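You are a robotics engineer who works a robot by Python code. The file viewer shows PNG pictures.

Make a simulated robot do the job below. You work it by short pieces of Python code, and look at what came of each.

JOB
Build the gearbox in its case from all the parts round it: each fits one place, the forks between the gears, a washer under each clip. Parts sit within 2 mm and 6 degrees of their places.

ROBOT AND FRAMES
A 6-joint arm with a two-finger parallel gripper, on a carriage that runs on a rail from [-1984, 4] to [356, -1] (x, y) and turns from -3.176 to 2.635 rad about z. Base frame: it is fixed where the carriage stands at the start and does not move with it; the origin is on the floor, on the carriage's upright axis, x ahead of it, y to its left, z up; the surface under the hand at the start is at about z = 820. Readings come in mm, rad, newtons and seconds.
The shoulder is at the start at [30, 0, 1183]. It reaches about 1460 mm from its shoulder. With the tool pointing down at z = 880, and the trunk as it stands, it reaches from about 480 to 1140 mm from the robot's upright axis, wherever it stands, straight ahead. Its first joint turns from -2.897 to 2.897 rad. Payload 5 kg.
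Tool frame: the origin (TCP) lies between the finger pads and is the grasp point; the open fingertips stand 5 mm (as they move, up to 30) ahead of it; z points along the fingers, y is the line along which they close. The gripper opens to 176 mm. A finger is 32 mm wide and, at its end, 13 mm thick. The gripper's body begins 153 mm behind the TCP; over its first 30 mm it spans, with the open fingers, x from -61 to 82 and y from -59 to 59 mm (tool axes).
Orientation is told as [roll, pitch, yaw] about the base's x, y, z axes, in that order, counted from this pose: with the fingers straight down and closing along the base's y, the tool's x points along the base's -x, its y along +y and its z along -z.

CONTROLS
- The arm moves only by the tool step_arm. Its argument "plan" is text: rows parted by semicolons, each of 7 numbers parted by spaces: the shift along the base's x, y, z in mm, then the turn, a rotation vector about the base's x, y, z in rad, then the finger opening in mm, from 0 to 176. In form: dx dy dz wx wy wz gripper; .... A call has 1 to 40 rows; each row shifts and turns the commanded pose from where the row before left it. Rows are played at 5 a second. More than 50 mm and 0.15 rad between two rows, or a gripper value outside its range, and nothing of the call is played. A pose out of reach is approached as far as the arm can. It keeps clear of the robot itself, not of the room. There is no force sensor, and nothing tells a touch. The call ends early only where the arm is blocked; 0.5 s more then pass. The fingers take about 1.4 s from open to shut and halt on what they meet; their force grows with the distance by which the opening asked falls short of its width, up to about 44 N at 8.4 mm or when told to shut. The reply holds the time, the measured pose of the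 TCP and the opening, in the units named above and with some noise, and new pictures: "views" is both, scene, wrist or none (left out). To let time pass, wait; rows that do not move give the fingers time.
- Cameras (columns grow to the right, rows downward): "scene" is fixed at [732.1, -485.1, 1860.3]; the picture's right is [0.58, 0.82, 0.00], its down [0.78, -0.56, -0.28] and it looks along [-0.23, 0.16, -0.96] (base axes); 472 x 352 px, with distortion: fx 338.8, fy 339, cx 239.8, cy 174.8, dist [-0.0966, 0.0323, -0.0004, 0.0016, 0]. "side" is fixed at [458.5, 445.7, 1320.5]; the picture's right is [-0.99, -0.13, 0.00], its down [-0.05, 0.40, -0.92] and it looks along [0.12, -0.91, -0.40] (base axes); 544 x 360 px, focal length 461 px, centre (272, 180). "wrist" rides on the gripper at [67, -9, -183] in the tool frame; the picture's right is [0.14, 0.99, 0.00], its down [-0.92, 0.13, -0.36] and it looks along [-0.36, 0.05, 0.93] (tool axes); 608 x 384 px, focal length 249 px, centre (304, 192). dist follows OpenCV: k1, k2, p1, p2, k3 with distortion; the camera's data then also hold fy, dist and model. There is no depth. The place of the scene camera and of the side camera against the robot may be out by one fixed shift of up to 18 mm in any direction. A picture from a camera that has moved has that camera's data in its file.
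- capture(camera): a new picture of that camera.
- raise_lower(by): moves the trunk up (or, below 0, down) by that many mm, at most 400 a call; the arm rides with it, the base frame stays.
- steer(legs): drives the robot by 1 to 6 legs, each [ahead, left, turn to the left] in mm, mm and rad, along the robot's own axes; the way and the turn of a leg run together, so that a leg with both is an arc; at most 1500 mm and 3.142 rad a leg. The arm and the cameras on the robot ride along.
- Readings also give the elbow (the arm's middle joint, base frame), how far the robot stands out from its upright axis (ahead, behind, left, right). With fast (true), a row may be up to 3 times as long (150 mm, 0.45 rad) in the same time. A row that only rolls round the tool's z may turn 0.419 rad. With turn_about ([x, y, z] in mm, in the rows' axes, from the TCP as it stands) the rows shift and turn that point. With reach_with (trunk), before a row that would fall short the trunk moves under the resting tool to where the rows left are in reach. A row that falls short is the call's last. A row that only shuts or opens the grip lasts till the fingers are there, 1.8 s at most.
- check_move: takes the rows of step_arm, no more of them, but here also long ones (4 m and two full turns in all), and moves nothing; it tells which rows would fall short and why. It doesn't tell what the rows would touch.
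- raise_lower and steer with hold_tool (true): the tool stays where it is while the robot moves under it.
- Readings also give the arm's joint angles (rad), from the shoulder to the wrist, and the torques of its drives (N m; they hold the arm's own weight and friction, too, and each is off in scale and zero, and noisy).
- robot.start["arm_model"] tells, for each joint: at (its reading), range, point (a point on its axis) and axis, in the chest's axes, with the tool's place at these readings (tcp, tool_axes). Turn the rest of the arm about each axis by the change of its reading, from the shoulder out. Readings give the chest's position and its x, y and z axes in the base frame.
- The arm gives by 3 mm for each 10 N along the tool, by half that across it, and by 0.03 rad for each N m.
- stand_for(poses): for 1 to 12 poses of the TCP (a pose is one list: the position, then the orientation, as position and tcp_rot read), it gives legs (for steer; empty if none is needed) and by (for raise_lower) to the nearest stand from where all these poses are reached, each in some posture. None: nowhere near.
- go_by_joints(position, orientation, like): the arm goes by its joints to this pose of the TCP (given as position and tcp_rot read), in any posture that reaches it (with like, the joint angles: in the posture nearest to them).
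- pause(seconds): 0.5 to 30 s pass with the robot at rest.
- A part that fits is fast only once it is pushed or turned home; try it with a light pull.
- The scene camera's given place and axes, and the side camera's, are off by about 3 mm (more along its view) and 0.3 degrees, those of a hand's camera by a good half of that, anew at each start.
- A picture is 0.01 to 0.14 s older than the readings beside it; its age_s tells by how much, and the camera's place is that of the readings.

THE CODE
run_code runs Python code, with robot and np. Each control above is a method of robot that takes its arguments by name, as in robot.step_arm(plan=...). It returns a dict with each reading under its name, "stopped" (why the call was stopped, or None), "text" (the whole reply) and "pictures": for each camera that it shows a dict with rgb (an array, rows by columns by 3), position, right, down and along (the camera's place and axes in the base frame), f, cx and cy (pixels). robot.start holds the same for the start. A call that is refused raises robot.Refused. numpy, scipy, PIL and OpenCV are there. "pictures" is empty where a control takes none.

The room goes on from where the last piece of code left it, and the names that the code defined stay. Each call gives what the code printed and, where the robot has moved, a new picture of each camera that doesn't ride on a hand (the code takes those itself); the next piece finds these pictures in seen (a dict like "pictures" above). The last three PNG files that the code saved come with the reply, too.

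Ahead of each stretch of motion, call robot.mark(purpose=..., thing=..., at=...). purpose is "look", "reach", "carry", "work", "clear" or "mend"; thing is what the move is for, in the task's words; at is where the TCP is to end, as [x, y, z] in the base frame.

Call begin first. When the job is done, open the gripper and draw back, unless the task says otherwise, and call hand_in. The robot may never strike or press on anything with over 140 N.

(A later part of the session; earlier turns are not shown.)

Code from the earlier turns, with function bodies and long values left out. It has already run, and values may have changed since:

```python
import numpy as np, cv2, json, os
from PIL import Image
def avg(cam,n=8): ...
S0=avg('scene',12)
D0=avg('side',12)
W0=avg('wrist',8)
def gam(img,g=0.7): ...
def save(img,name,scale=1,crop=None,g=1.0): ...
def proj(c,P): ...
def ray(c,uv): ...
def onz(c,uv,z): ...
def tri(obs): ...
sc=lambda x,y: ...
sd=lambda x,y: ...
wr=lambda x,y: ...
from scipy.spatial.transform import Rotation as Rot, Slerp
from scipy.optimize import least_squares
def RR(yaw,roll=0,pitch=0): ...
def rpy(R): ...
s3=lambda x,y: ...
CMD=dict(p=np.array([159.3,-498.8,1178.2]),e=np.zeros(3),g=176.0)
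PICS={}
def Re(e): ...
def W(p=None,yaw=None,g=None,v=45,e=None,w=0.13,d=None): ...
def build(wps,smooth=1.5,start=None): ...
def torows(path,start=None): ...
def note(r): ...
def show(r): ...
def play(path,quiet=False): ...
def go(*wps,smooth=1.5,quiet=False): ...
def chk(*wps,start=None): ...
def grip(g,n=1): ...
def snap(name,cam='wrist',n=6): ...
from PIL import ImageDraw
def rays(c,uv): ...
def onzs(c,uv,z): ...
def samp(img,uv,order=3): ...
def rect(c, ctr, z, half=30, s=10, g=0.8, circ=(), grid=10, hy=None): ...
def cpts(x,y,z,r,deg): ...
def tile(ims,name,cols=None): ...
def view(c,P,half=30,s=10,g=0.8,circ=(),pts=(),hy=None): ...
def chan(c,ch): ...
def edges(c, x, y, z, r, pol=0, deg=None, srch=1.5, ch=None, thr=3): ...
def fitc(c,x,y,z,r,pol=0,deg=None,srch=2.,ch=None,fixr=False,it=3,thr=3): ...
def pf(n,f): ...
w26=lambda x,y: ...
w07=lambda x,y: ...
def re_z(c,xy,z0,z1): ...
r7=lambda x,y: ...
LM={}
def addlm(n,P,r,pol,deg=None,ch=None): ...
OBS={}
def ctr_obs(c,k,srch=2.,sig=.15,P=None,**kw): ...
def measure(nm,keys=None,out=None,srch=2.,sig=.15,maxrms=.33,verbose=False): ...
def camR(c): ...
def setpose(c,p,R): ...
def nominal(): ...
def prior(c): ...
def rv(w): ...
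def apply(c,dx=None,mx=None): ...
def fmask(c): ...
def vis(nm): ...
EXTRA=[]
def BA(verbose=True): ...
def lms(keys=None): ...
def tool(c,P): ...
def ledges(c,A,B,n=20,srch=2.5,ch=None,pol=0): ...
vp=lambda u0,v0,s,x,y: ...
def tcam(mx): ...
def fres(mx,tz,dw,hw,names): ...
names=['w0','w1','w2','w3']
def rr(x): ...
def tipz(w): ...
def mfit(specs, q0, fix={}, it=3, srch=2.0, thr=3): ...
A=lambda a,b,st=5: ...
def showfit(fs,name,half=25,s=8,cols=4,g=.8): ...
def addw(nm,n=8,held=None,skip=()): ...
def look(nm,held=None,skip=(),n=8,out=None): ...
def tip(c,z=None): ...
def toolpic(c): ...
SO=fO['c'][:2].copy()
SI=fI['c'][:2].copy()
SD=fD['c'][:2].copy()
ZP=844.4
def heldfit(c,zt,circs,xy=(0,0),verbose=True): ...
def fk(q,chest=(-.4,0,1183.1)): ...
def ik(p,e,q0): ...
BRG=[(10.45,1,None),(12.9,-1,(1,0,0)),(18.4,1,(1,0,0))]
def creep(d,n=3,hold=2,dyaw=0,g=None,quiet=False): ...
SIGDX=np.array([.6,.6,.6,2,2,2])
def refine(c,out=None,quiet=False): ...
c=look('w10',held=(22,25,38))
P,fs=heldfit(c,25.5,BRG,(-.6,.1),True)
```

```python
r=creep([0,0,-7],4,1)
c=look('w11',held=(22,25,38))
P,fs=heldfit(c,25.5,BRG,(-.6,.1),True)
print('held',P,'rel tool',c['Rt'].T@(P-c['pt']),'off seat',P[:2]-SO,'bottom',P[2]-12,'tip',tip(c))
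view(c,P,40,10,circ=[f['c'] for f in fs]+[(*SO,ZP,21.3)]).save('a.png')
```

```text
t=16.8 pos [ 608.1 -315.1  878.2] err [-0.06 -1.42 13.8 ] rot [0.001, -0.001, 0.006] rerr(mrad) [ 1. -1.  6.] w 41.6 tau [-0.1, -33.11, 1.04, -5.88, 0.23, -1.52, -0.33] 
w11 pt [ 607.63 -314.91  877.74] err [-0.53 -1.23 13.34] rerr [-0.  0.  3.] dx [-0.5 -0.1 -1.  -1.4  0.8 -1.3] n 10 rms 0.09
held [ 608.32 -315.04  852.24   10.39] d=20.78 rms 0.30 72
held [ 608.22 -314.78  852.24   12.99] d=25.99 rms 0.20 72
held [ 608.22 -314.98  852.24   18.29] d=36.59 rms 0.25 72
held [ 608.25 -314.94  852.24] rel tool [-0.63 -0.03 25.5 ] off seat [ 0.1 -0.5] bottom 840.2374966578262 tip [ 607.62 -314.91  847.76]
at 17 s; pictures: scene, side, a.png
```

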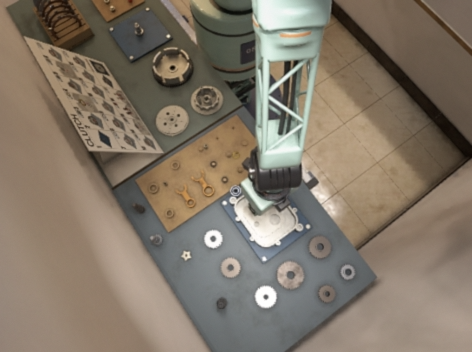

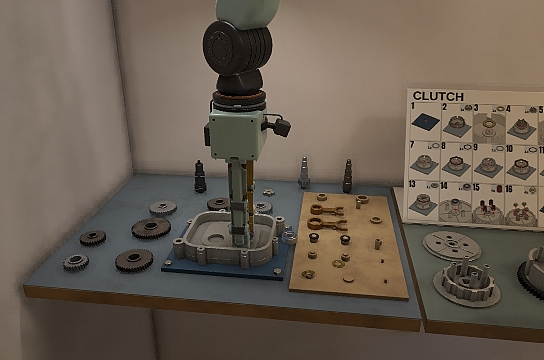

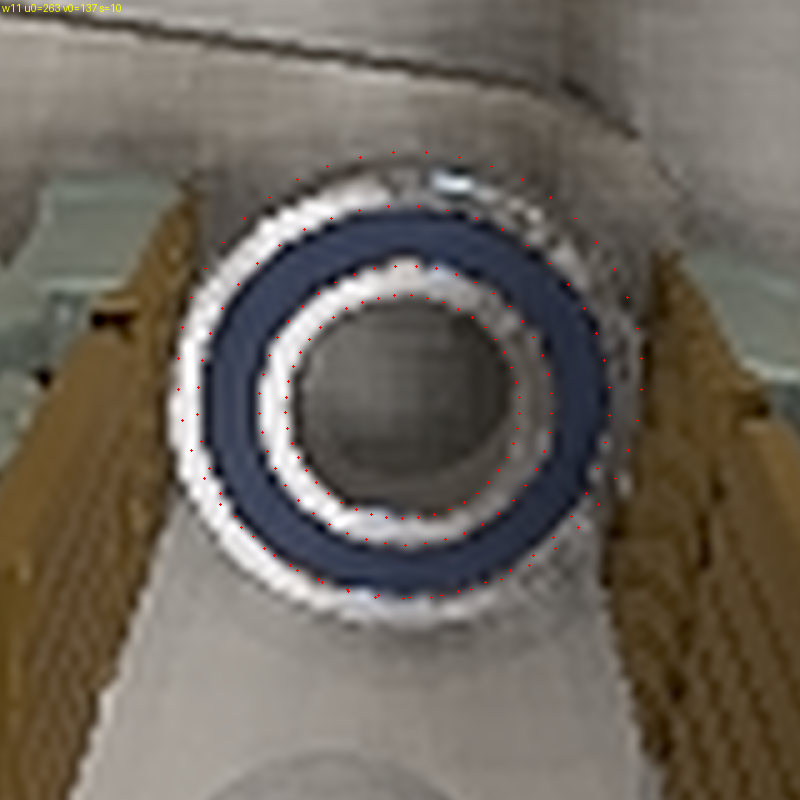

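```python
def side(nm,n=4):
    d=snap(nm,'side',n); setpose(d,D0['position'],camR(D0)); return d
def fbox(c,t=13):
    w=c['w']; tz=tipz(w); L=[]
    for s in (-1,1):
        for y in (w/2,w/2+t): L.append(np.c_[np.linspace(-16,16,17),np.full(17,s*y),np.full(17,tz)])
    return tool(c,np.concatenate(L))
d=side('d11'); c=PICS['w11']
d3=PICS['d3']; setpose(d3,D0['position'],camR(D0)); d2=PICS['d2']; setpose(d2,D0['position'],camR(D0)); d1=PICS['d1']; setpose(d1,D0['position'],camR(D0))
tile([view(d,tip(c),20,14,g=.6,pts=[fbox(c)],circ=[(*SO,ZP,21.3)]),view(d3,tip(PICS['w3']),20,14,g=.6,pts=[fbox(PICS['w3'])]),view(d2,tip(PICS['w2']),20,14,g=.6,pts=[fbox(PICS['w2'])]),
 view(D0,[624.5,-189.1,822],15,18,circ=[(624.5,-189.1,827.2,21),(624.5,-189.1,817.2,21)]),view(PICS['w1'],[624.5,-189.1,822],20,14,circ=[(624.5,-189.1,827.2,21),(624.5,-189.1,817.2,21)]),view(D0,[*SO,ZP],15,18,circ=[(*SO,ZP,21.3),(*SO,837.8,21.3)])],'a.png',3)
view(c,tip(c),40,14,g=.6,pts=[fbox(c)]).save('b.png')
```

```text
at 17 s; pictures: a.png, b.png
```

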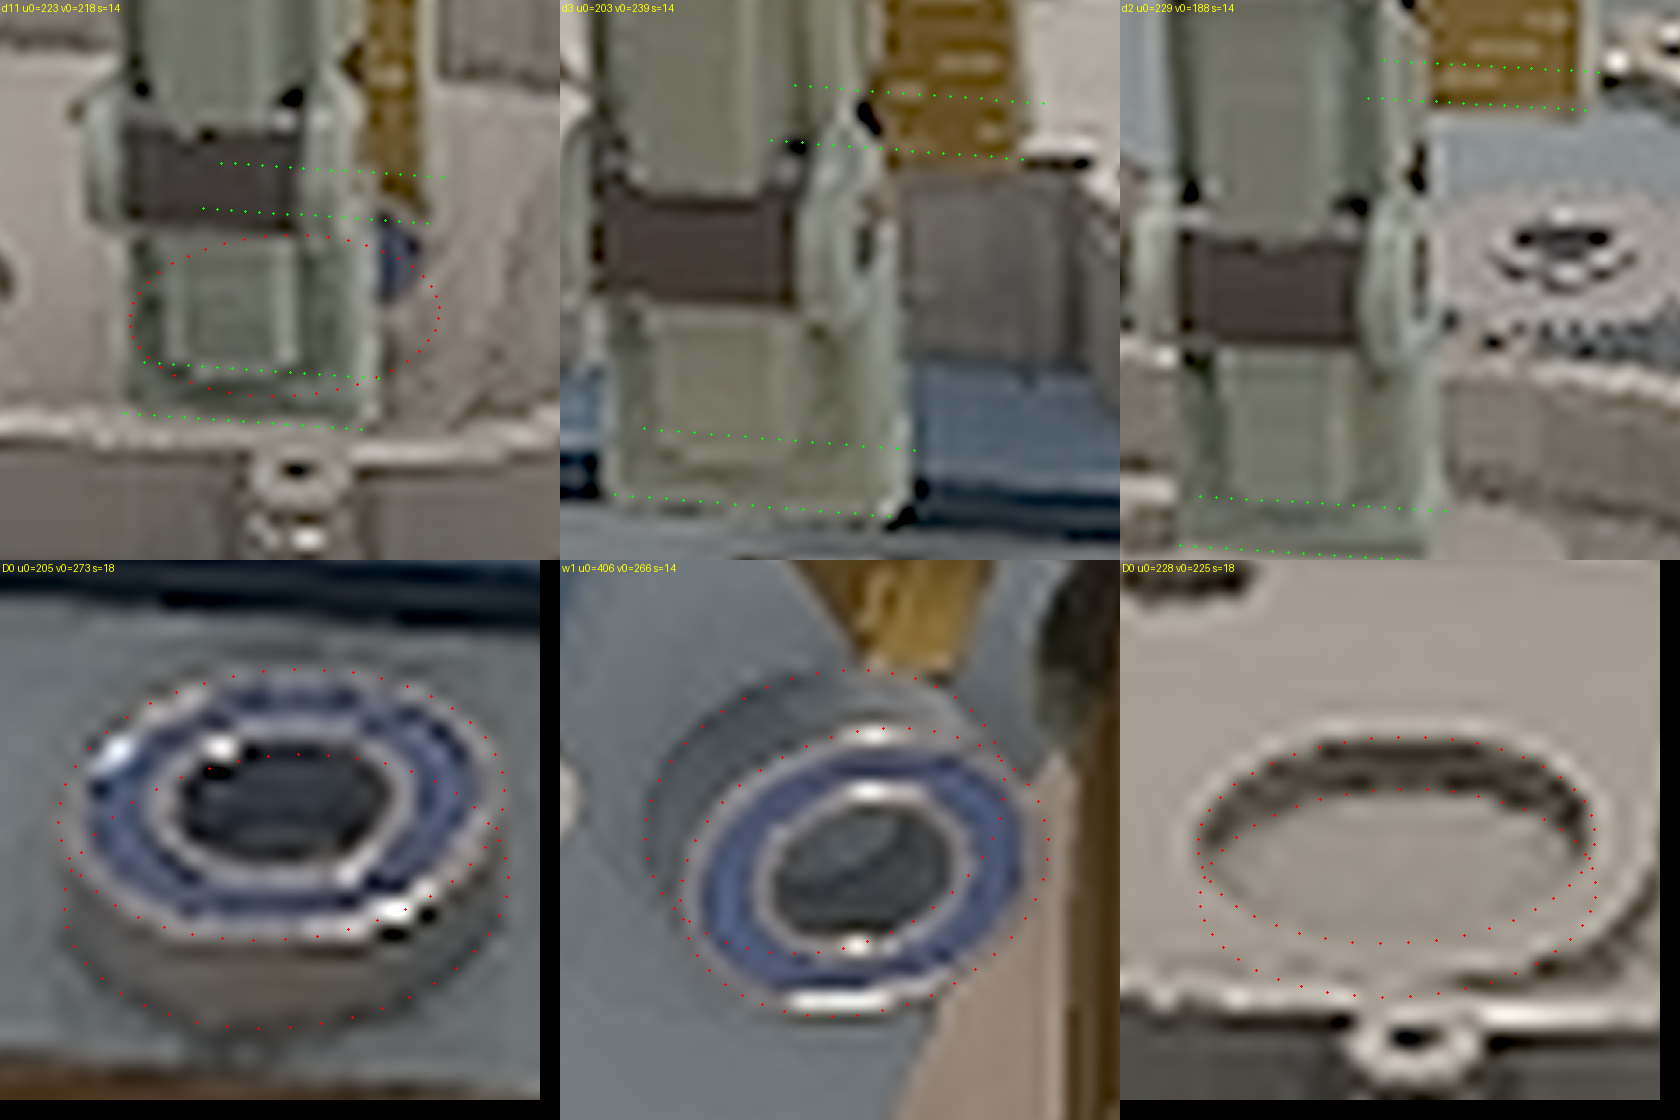

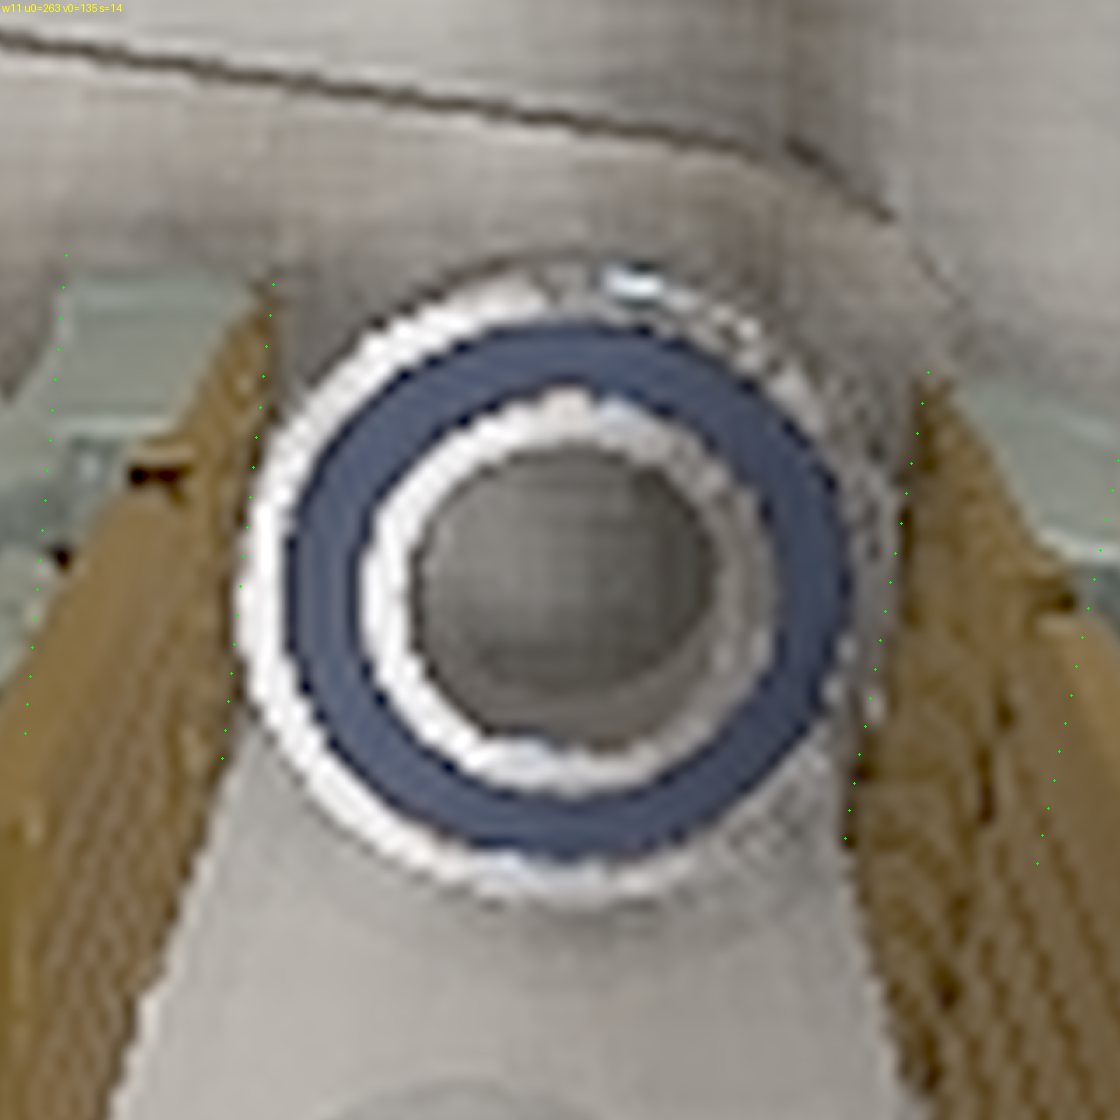

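```python
robot.mark(purpose='work',thing='big bearing',at=[608,-314.7,890])
p=np.array([607.9,-314.5,878.2]); e=CMD['e']
r=play(np.array([np.r_[CMD['p']+.5*(p-CMD['p']),e,30],np.r_[p,e,30],np.r_[p,e,30],np.r_[p,e,50],np.r_[p+[0,0,5],e,52],np.r_[p+[0,0,12],e,52]]))
c=look('w12')
for z in (852.2,847.8):
    fs=[fitc(c,*SO,z,q[0],q[1],ch=q[2]) for q in BRG]; print(z,np.mean([f['c'] for f in fs],0),[round(2*f['c'][3],2) for f in fs])
d=side('d12')
tile([view(c,[*SO,850],35,10,circ=[f['c'] for f in fs]),view(d,[*SO,850],20,17,g=.6,pts=[fbox(c)],circ=[(*SO,852.2,21),(*SO,ZP,21.3)])],'a.png')
```

```text
t=19.0 pos [ 606.6 -313.8  890.2] err [-1.3  0.7  0. ] rot [-0.001, -0.003, 0.0] rerr(mrad) [-1. -3. -0.] w 51.8 tau [0.8, -55.52, 1.91, -10.47, 0.34, -0.5, 0.09] 
w12 pt [ 607.31 -314.38  889.77] err [-0.59  0.12 -0.43] rerr [-2. -2. -2.] dx [ 0.4 -0.2 -0.6 -0.6 -0.3 -2.2] n 11 rms 0.10
852.2 [ 607.37 -314.91  852.2    13.74] [np.float64(20.64), np.float64(25.6), np.float64(36.19)]
847.8 [ 608.69 -314.76  847.8    14.01] [np.float64(21.04), np.float64(26.1), np.float64(36.91)]
at 19 s; pictures: scene, side, a.png
```

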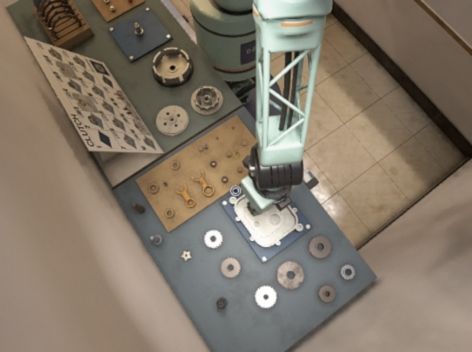

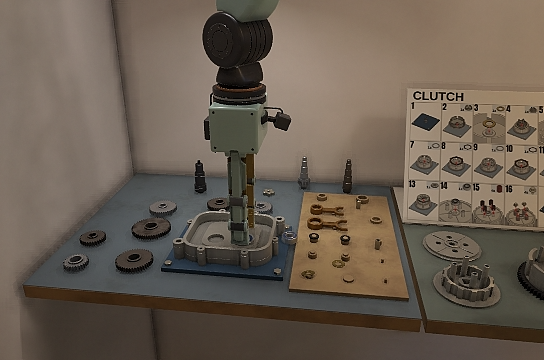

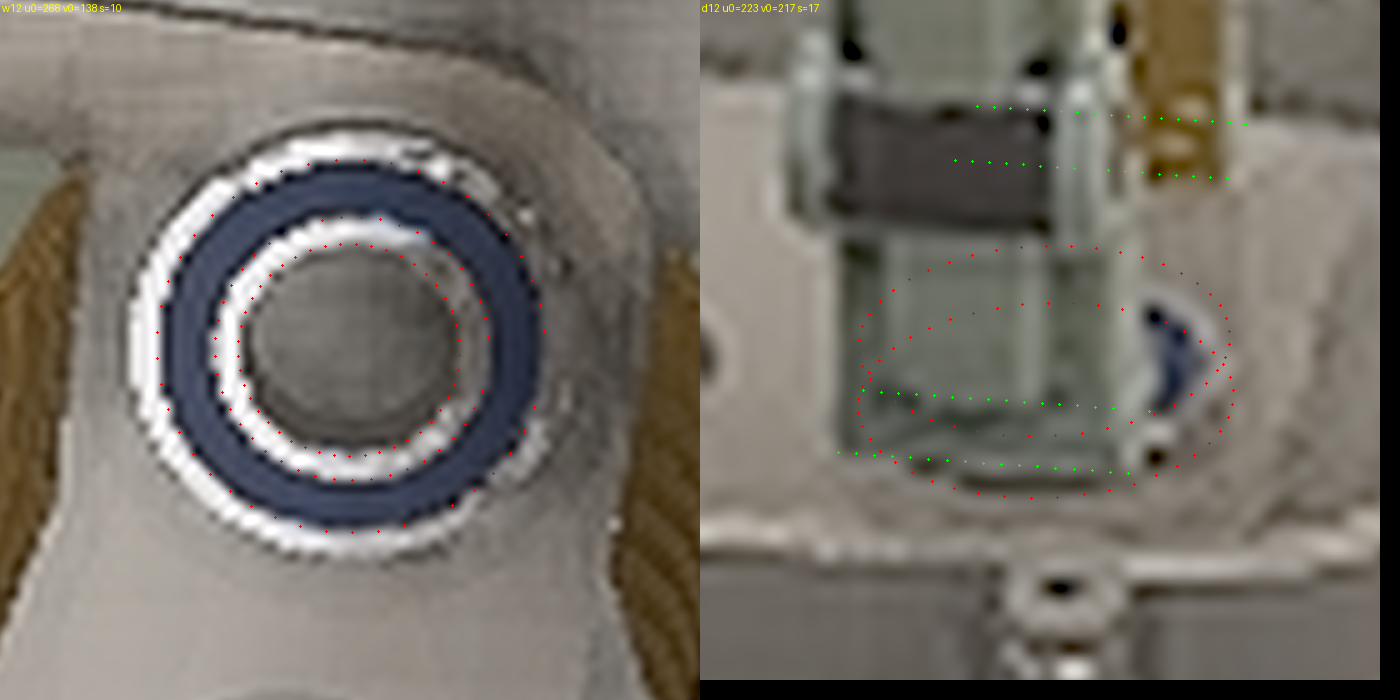

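```python
e=CMD['e']; p=np.array([607.6,-314.7,889.5])
r=play(np.array([np.r_[p,e,34],np.r_[p,e,18],np.r_[p+[0,0,-3],e,18],np.r_[p+[0,0,-7],e,18],np.r_[p+[0,0,-11],e,18],np.r_[p+[0,0,-15],e,18],np.r_[p+[0,0,-18],e,18],np.r_[p+[0,0,-18],e,18]]))
c=look('w13'); print('tip',tip(c))
view(c,[*SO,850],45,10).save('a.png')
```

```text
t=21.2 pos [ 606.9 -313.9  882.4] err [-0.7  0.8 10.9] rot [0.0, -0.002, 0.0] rerr(mrad) [ 0. -2.  0.] w 17.9 tau [3.99, -38.56, 1.25, -8.93, -0.09, -1.73, 0.13] 
w13 pt [ 606.6  -313.86  881.6 ] err [-1.    0.84 10.1 ] rerr [ 2. -1. -2.] dx [-0.5  0.5 -0.8 -0.3  0.2 -1.5] n 11 rms 0.11
tip [ 606.63 -313.8   853.03]
at 21 s; pictures: scene, side, a.png
```

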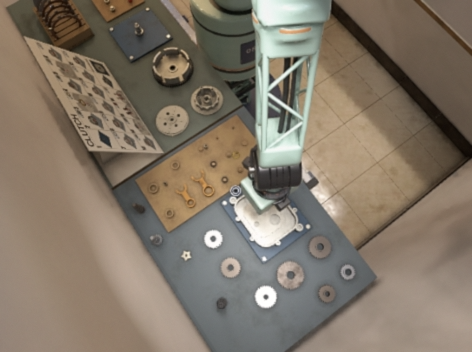

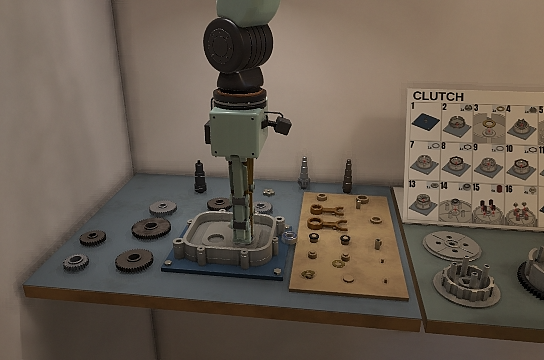

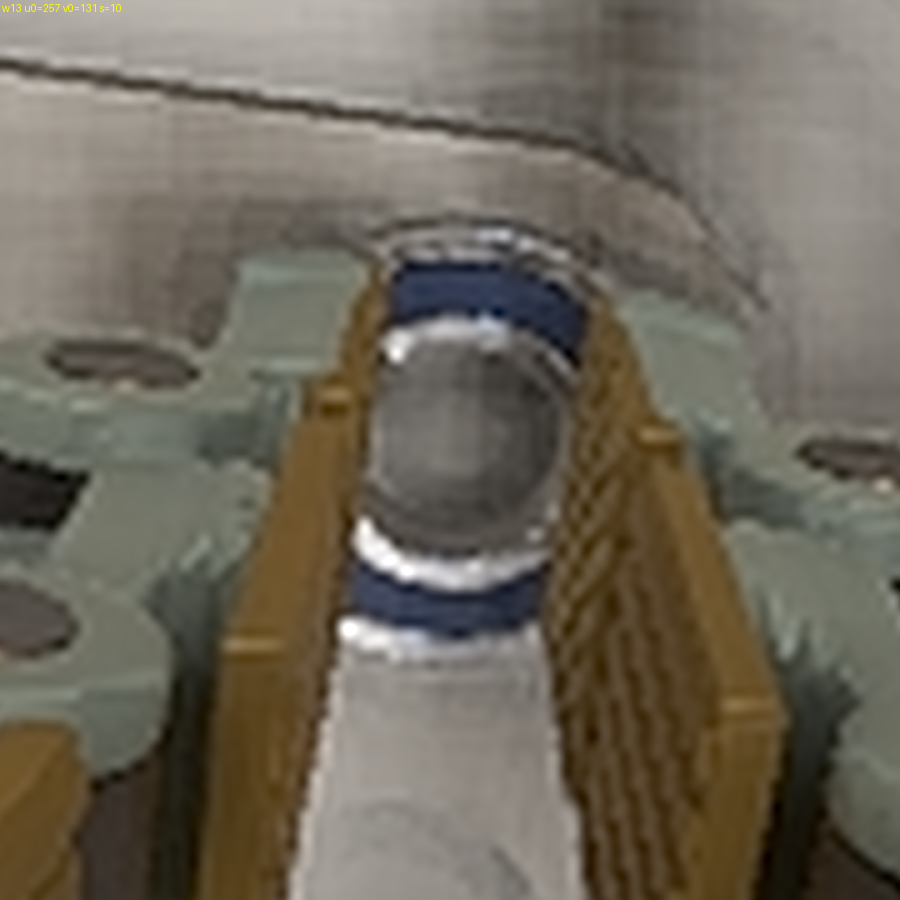

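```python
def tipz(w): return 33.4-(90-np.sqrt(90**2-(w/2-25.5)**2))
def fres2(mx):
    ws=np.array([PICS[n]['w'] for n in names])
    return fres(mx,tipz(ws),np.array([-.3,0,0,0])+ws*.0153,16.0,names)/1.5
EXTRA[:]=[fres2]
import inspect
def dropobs(keep): 
    for k in [k for k in OBS if k[0] not in keep]: OBS.pop(k)
dropobs(['S0','D0','w0','w1','w2','w3','w4','w6','w12'])
BA(); 
for k in LM: LM[k]['z0']=LM[k]['P'][2]
def seats():
    global SO,SI,SD,ZP
    fO=mfit([('w2',1,A(-80,120)),('w3',1,A(190,370)),('w1',1,A(-30,100))],[*SO,ZP,21.3]); pf('seat O',fO)
    fI=mfit([('w2',1,A(-70,90)),('w3',1,A(215,320))],[*SI,ZP,16.3]); pf('seat I',fI)
    fD=mfit([('w2',1,A(-80,70)),('w3',1,A(215,370)),('w1',1,A(-40,70))],[*SD,ZP,8.25]); pf('seat D',fD)
    SO=fO['c'][:2].copy(); SI=fI['c'][:2].copy(); SD=fD['c'][:2].copy(); ZP=float(np.mean([fO['c'][2],fI['c'][2],fD['c'][2]]))
seats(); lms(['bossL','brgSm'])
B=LM['brgSm']['P']; yaw=-.27
robot.mark(purpose='reach',thing='small bearing',at=[B[0]-1.5,B[1],865])
p=np.array([B[0]-1.5,B[1]+.4,B[2]-5+tipz(32)])
r=go(W([607.6,-314.7,905],v=25,g=26),W([560,-338,912],yaw=-.15,g=40,v=35),W(p+[0,0,42],yaw=yaw,g=46,v=30),W(p+[0,0,14],v=15))
c=look('w14'); print('tip',tip(c))
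view(c,tip(c),60,8,pts=[fbox(c)]).save('a.png')
```

```text
BA chi2/n 0.37 mount [ 0.38  0.58 -1.83 -2.9   1.98  1.25] sd [0.25 0.23 0.15 0.99 1.07 0.81]
D0 [-0.31  0.61 -1.68  1.01  1.26 -1.19] n 16 rms 0.24 []
S0 [ -0.87   2.28 -11.     0.46  -0.25  -1.11] n 16 rms 0.13 []
w0 [ 0.09  0.1   0.07  1.24 -0.6  -0.22] n 8 rms 0.07 []
w1 [-0.05 -0.27 -0.21 -1.02  0.41  0.38] n 11 rms 0.05 []
w12 [ 0.3  -0.3  -0.38 -0.1  -0.52 -1.31] n 11 rms 0.05 []
w2 [ 0.01 -0.06  0.22  0.26 -0.1   0.72] n 15 rms 0.05 []
w3 [-0.12 -0.03  0.23 -0.96  0.37  0.54] n 9 rms 0.06 []
w4 [ 0.08  0.11 -0.2   1.06  0.39  0.4 ] n 5 rms 0.06 []
w6 [-0.32  0.44  0.3  -0.19  0.66 -0.75] n 10 rms 0.06 []
seat O [ 606.99 -314.67  844.34   21.3 ] d=42.61 rms 0.16 105
seat I [ 661.24 -314.87  844.28   16.28] d=32.55 rms 0.13 55
seat D [ 640.94 -366.87  844.47    8.24] d=16.48 rms 0.12 86
bossL [ 544.91 -382.48  859.47] [0.2  0.18 0.33] [21.8, 21.3, 21.6, 21.3, 21.4, 21.4]
brgSm [ 521.09 -357.2   837.3 ] [0.2  0.17 0.38] [31.7, 31.6, 31.2, 33.1, 31.5, 31.4]
t=23.6 pos [ 520.9 -357.1  879.3] err [ 1.31 -0.3   0.1 ] rot [0.004, 0.0, -0.275] rerr(mrad) [ 4. -1. -5.] w 45.9 tau [0.04, -52.62, 1.06, -8.49, 0.37, -0.36, -0.16] 
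w14 pt [ 520.34 -357.73  878.51] err [ 0.75 -0.92 -0.69] rerr [ 2. -2. -3.] dx [-0.1 -0.3 -0.5 -1.  -0.6  1.4] n 7 rms 0.21
tip [ 520.41 -357.65  845.15]
at 24 s; pictures: scene, side, a.png
```

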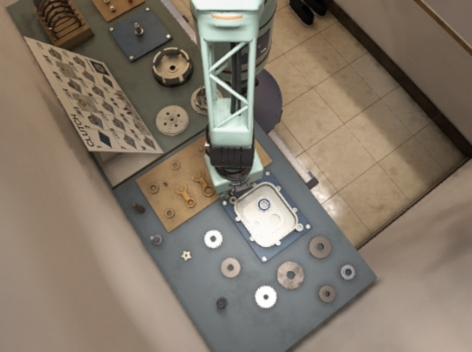

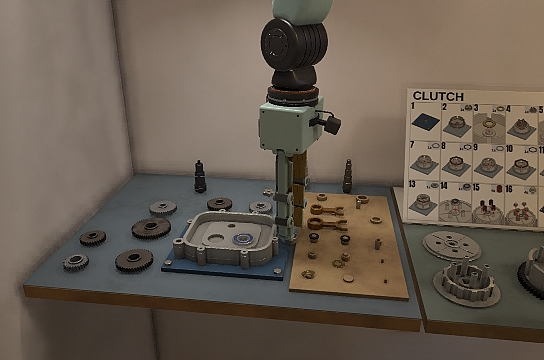

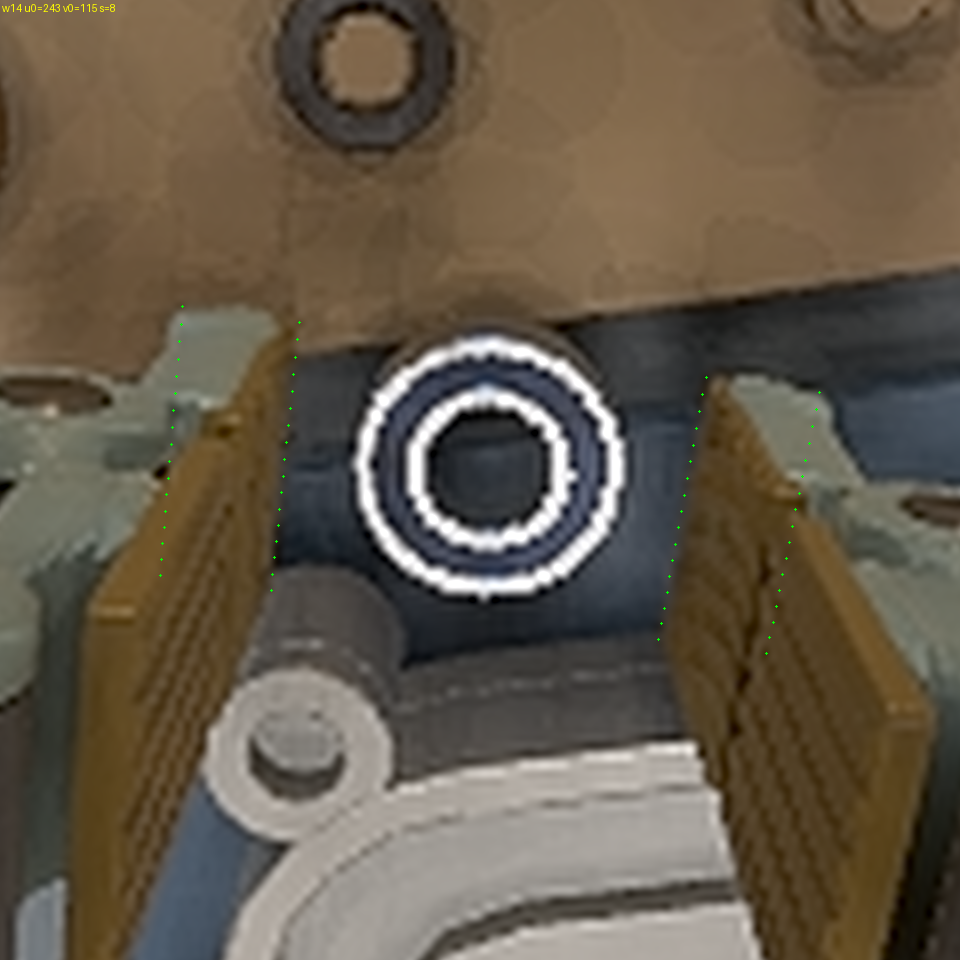

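```python
r=creep([-0.5,0.3,-13.6],4,1)
c=look('w15'); print('tip',tip(c))
r=grip(21)
LM['brgSm']['alive']=False
c=look('w16',held=(17,25,42)); print('tip',tip(c))
BRS=[(7.9,1,None),(10.0,-1,(1,0,0)),(13.6,1,(1,0,0))]
for nm in ('w14','w15','w16'):
    fs=[fitc(PICS[nm],*LM['brgSm']['P'],q[0],q[1],ch=q[2]) for q in BRS]; print(nm,np.mean([f['c'] for f in fs],0),[round(float(2*f['c'][3]),2) for f in fs])
tile([view(PICS['w15'],LM['brgSm']['P'],35,10),view(c,LM['brgSm']['P'],35,10,circ=[f['c'] for f in fs])],'a.png')
```

```text
t=24.7 pos [ 519.  -355.6  864.6] err [-0.09  0.9  -1.  ] rot [0.004, 0.0, -0.275] rerr(mrad) [ 4. -1. -5.] w 45.9 tau [0.17, -52.54, 2.58, -7.89, 0.39, -0.19, 0.09] 
w15 pt [ 518.64 -356.61  864.57] err [-0.45 -0.11 -1.02] rerr [ 3. -2. -4.] dx [-0.5 -0.6 -0.5 -0.8 -0.3  0.2] n 6 rms 0.19
tip [ 518.71 -356.51  831.21]
t=25.4 pos [ 519.  -355.7  864.5] err [-0.09  0.8  -1.1 ] rot [0.004, 0.0, -0.275] rerr(mrad) [ 4. -1. -5.] w 31.2 tau [-1.33, -52.84, 1.54, -8.78, 0.34, -0.19, -0.04] 
w16 pt [ 518.64 -356.71  864.43] err [-0.46 -0.21 -1.17] rerr [ 3. -2. -4.] dx [-0.5 -0.6 -0.5 -0.7 -0.5 -0.1] n 5 rms 0.21
tip [ 518.71 -356.61  831.57]
w14 [ 520.96 -357.23  837.3    10.53] [15.72, 19.53, 27.92]
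w15 [ 521.02 -357.27  837.3    10.56] [15.9, 19.45, 28.0]
w16 [ 521.04 -357.39  837.3    10.57] [15.93, 19.41, 28.05]
at 25 s; pictures: scene, side, a.png
```

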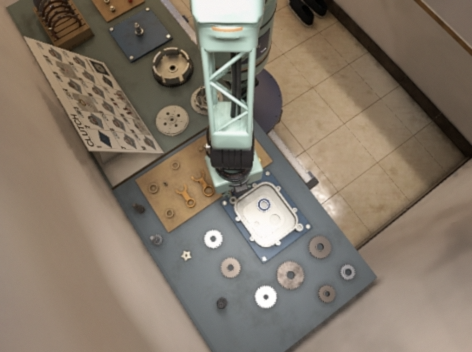

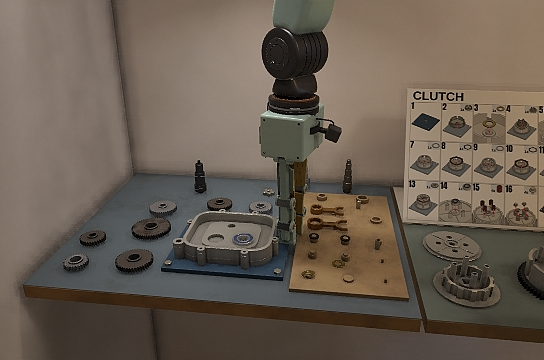

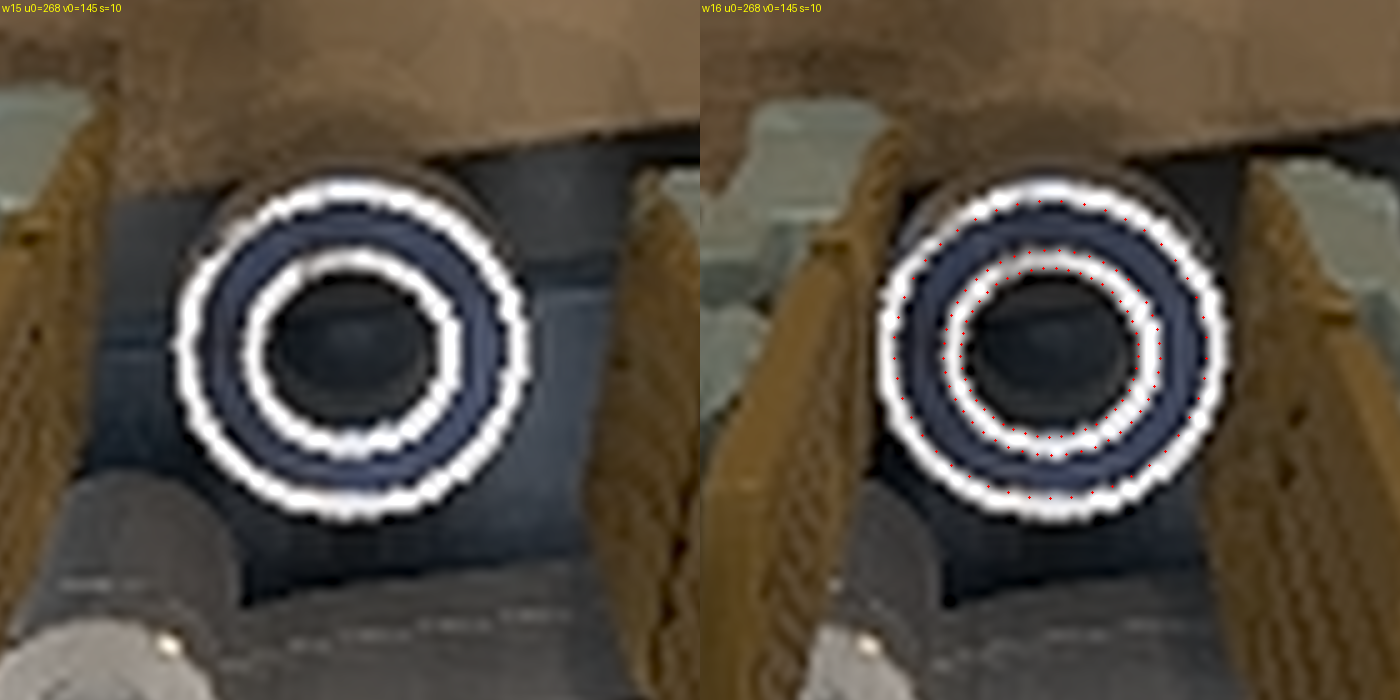

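```python
def totool(c,P): return c['Rt'].T@(np.array(P[:3])-c['pt'])
def tcp_for(hp,target,e): return np.array(target,float)-Re(e)@hp
HP=totool(c,[521.04,-357.39,837.3]); print(HP)
robot.mark(purpose='carry',thing='small bearing',at=list(np.round(tcp_for(HP,[*SI,849.7],CMD['e']),1)))
p=tcp_for(HP,[*SI,ZP+3+12],CMD['e'])
r=go(W(d=[-1,0,44],v=28),W(d=[40,12,6],v=40),W(p+[-10,-3,26],v=40),W(p+[0,0,18],v=20),W(p,v=8),W(p,v=8))
def where(nm,circs,tgt,hr,th,show=None):
    global HP
    c=look(nm,held=(hr,HP[2]-1,HP[2]+th)); P,fs=heldfit(c,HP[2],circs,HP[:2],False); HP=totool(c,P)
    off=P[:2]-tgt[:2]; print('held',P,'HP',HP,'d',[round(float(2*f['c'][3]),2) for f in fs],'OFF',off,'bottom %.2f'%(P[2]-th))
    if show: view(c,P,45,9,circ=[f['c'] for f in fs]).save(show)
    return c,P,off
c,P,off=where('w17',BRS,SI,17,12,'a.png')
```

```text
[-2.46 -0.1  27.13]
t=27.7 pos [ 657.7 -314.2  886.3] err [-1.19 -0.07 -0.2 ] rot [0.004, 0.0, -0.275] rerr(mrad) [ 4. -1. -5.] w 31.2 tau [-0.3, -57.89, 2.19, -12.44, 0.33, -0.17, -0.07] 
w17 pt [ 657.13 -314.41  886.63] err [-1.76 -0.29  0.13] rerr [ 3. -3. -3.] dx [-0.6  0.  -0.7 -0.3 -0.9  1.5] n 7 rms 0.08
held [ 659.39 -314.99  859.5 ] HP [-2.27 -0.05 27.13] d [15.9, 19.24, 27.74] OFF [-1.85 -0.11] bottom 847.50
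at 28 s; pictures: scene, side, a.png
```

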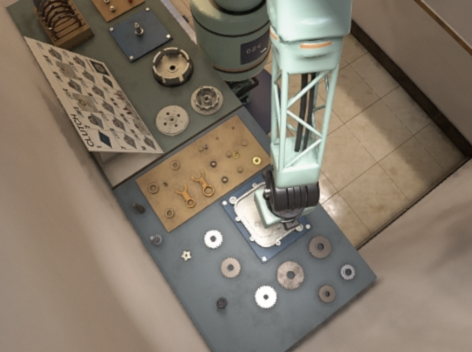

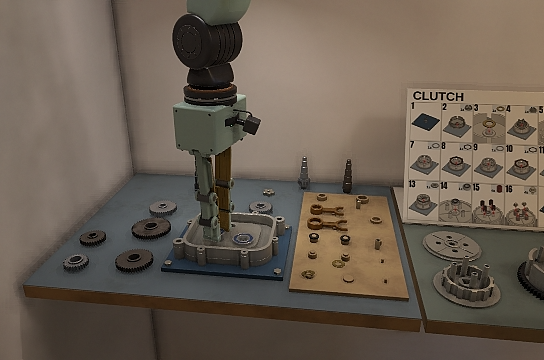

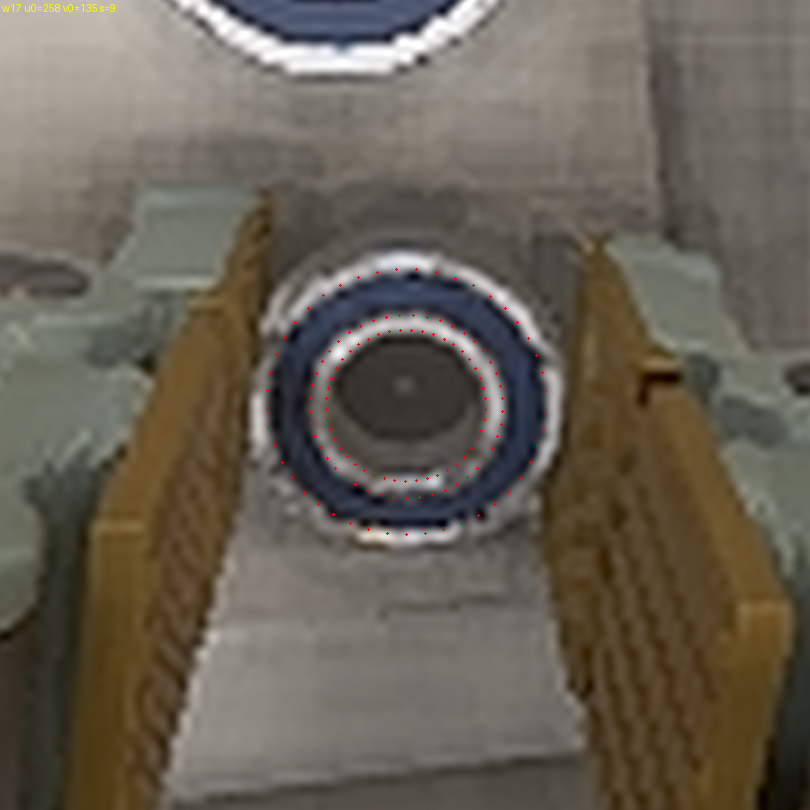

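```python
def tiltfit(c,P,circs,fixz=True,fixr=False):
    E=[fitc(c,*P,q[0],q[1],deg=q[3] if len(q)>3 else None,ch=q[2],srch=1.5) for q in circs]
    def f(x):
        n=rv([x[2],x[3],0])@[0,0,1]; C=np.array([x[0],x[1],P[2]]); o=[]
        for i,e in enumerate(E):
            d=rays(c,e['uv']); Q=c['position']+d*(((C-c['position'])@n)/(d@n))[:,None]; o.append(np.linalg.norm(Q-C,axis=1)-x[4+i])
        return np.concatenate(o)
    s=least_squares(f,[P[0],P[1],0,0]+[q[0] for q in circs],loss='soft_l1',f_scale=.15)
    print('xy',s.x[:2],'tilt deg',np.degrees(s.x[2:4]),'d',2*s.x[4:],'rms %.2f'%np.sqrt((s.fun**2).mean()))
tiltfit(PICS['w16'],np.array([521.04,-357.39,837.3]),BRS); tiltfit(PICS['w15'],np.array([521.04,-357.39,837.3]),BRS); tiltfit(PICS['w17'],P,BRS)
tiltfit(PICS['w12'],np.array([607,-315,849.7]),BRG)
c=PICS['w17']
tile([view(PICS['w16'],[521.04,-357.39,837.3],25,16,g=.5,circ=[(521.04,-357.39,825.3,7.9),(521.04,-357.39,826.3,16)]),view(c,P,25,16,g=.5,circ=[(*P[:2],P[2]-12,7.9),(*P[:2],P[2]-11,16)])],'a.png')
```

```text
xy [ 521.06 -357.39] tilt deg [1.05 1.23] d [16.01 19.49 28.17] rms 0.16
xy [ 521.03 -357.28] tilt deg [0.49 1.55] d [15.98 19.53 28.14] rms 0.17
xy [ 659.37 -315.01] tilt deg [0.92 4.95] d [16.14 19.42 28.21] rms 0.27
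xy [ 606.92 -315.02] tilt deg [-1.28 -0.17] d [20.93 25.87 36.56] rms 0.24
at 28 s; pictures: a.png
```

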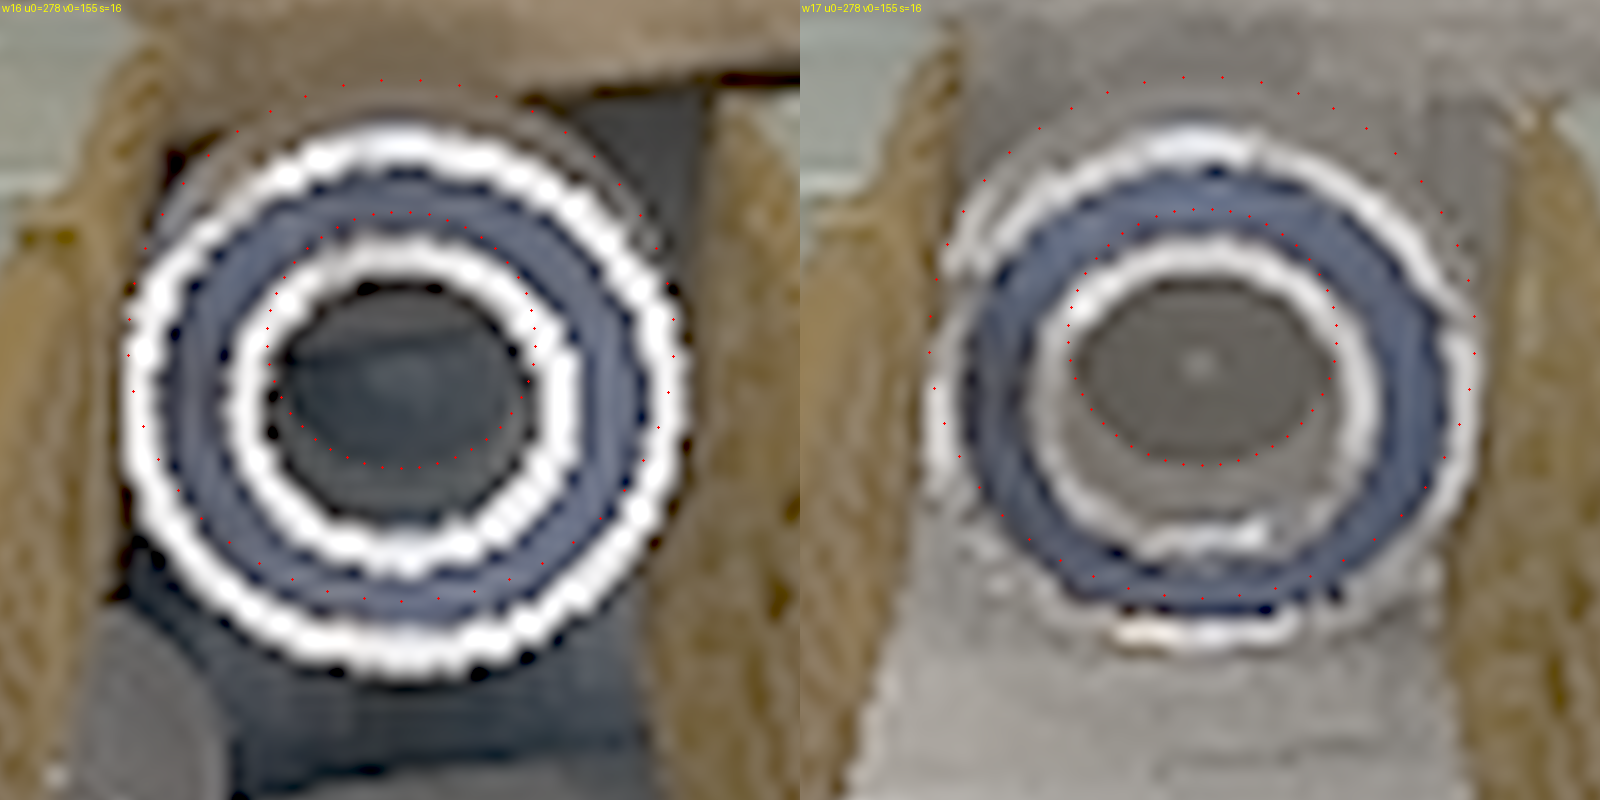

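```python
r=creep([1.1,0.1,-2.2],2,2)
c,P,off=where('w18',BRS,SI,17,12)
```

```text
t=28.6 pos [ 659.  -313.4  885.3] err [-0.99  0.63  1.  ] rot [0.004, 0.0, -0.275] rerr(mrad) [ 4. -1. -5.] w 31.2 tau [0.65, -59.91, 1.01, -11.48, 0.34, -0.31, -0.16] 
w18 pt [ 659.32 -314.18  884.41] err [-0.67 -0.16  0.12] rerr [ 2. -2. -3.] dx [-0.4 -0.6 -0.7 -1.4 -0.6  0.2] n 7 rms 0.08
held [ 661.55 -314.8   857.29] HP [-2.28 -0.06 27.13] d [15.93, 19.25, 27.69] OFF [0.31 0.07] bottom 845.29
at 29 s; pictures: scene, side
```

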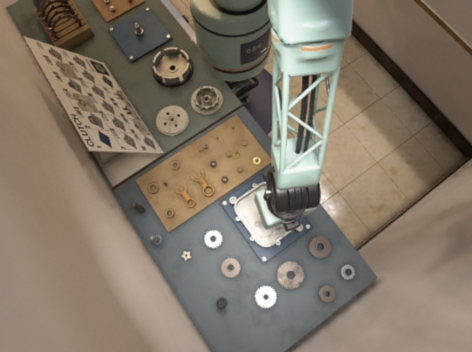

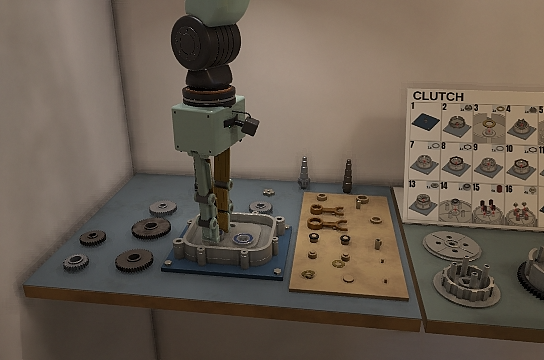

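```python
r=creep([-0.2,0,-7.4],4,1)
c,P,off=where('w19',BRS,SI,17,12); print(tip(c))
```

```text
t=29.7 pos [ 660.2 -313.3  877.8] err [0.41 0.73 0.9 ] rot [0.002, 0.0, -0.275] rerr(mrad) [ 2. -1. -5.] w 31.2 tau [0.99, -57.58, 1.13, -10.52, 0.17, -0.41, 0.0] 
w19 pt [ 658.77 -314.4   877.4 ] err [-1.02 -0.38  0.5 ] rerr [ 1. -2. -3.] dx [-0.2 -0.8 -1.1 -1.2 -0.8  0.9] n 7 rms 0.08
held [ 660.97 -315.03  850.27] HP [-2.24 -0.04 27.13] d [15.69, 19.24, 27.73] OFF [-0.27 -0.16] bottom 838.27
[ 658.83 -314.39  844.54]
at 30 s; pictures: scene, side
```

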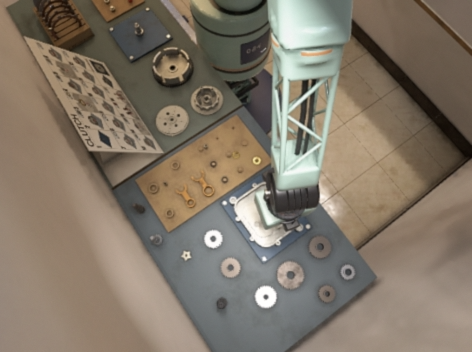

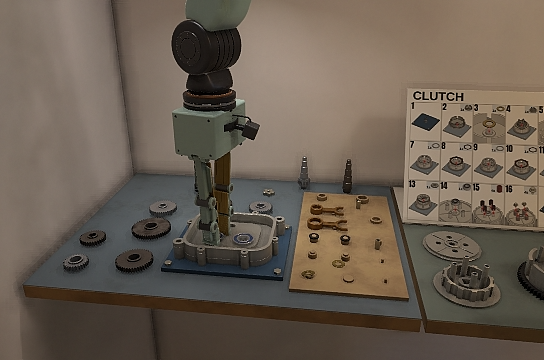

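```python
c=PICS['w1']
v8=lambda x,y:vp(75,50,8,x,y)
top,e=tri([(c,v8(110,463)),(D0,vp(180,145,8,1350,122))]); print('top',top,e)
def profile(c,xy,z0=810,z1=915,R=22,s=9,g=.6):
    # the picture laid on the upright plane through the axis that faces the camera
    v=np.r_[np.array(xy)-c['position'][:2],0]; v/=np.linalg.norm(v); t=np.array([v[1],-v[0],0])
    a=(np.arange(int(2*R*s))+.5)/s-R; z=z1-(np.arange(int((z1-z0)*s))+.5)/s
    Aa,Z=np.meshgrid(a,z); P=np.r_[xy,0]+Aa[...,None]*t+Z[...,None]*np.array([0,0,1.])
    uv=proj(c,P.reshape(-1,3)).reshape(*Z.shape,2).astype(np.float32)
    im=Image.fromarray(gam(cv2.remap(c['rgbf'],uv[...,0],uv[...,1],cv2.INTER_LANCZOS4),g)); D=ImageDraw.Draw(im)
    for zz in range(int(np.ceil(z0/5)*5),z1,5):
        y=(z1-zz)*s; D.line([0,y,8,y],fill=(255,255,0)); D.text((10,y-5),str(zz),fill=(255,255,0))
    for aa in range(-20,21,5): D.line([(aa+R)*s,0,(aa+R)*s,8],fill=(255,255,0))
    return im
tA,e=tri([(W0,w07(77,667)),(D0,vp(180,145,8,996,98))]); print('topA',tA,e)
tD,e=tri([(S0,sc(556,1026)),(D0,vp(180,145,8,151,125))]); print('topD',tD,e)
tile([profile(c,top[:2],800),profile(D0,top[:2],800),profile(D0,tA[:2],800),profile(D0,tD[:2],800)],'a.png')
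```

```text
top [ 401.85 -626.14  900.87] [array([-0. ,  0.2]), array([0.1, 0. ])]
topA [ 509.97 -631.66  900.6 ] [array([-0.2,  0.4]), array([0.3, 0.3])]
topD [ 764.86 -575.55  901.15] [array([-0.1, -0.1]), array([-0.2,  0. ])]
at 30 s; pictures: a.png
```

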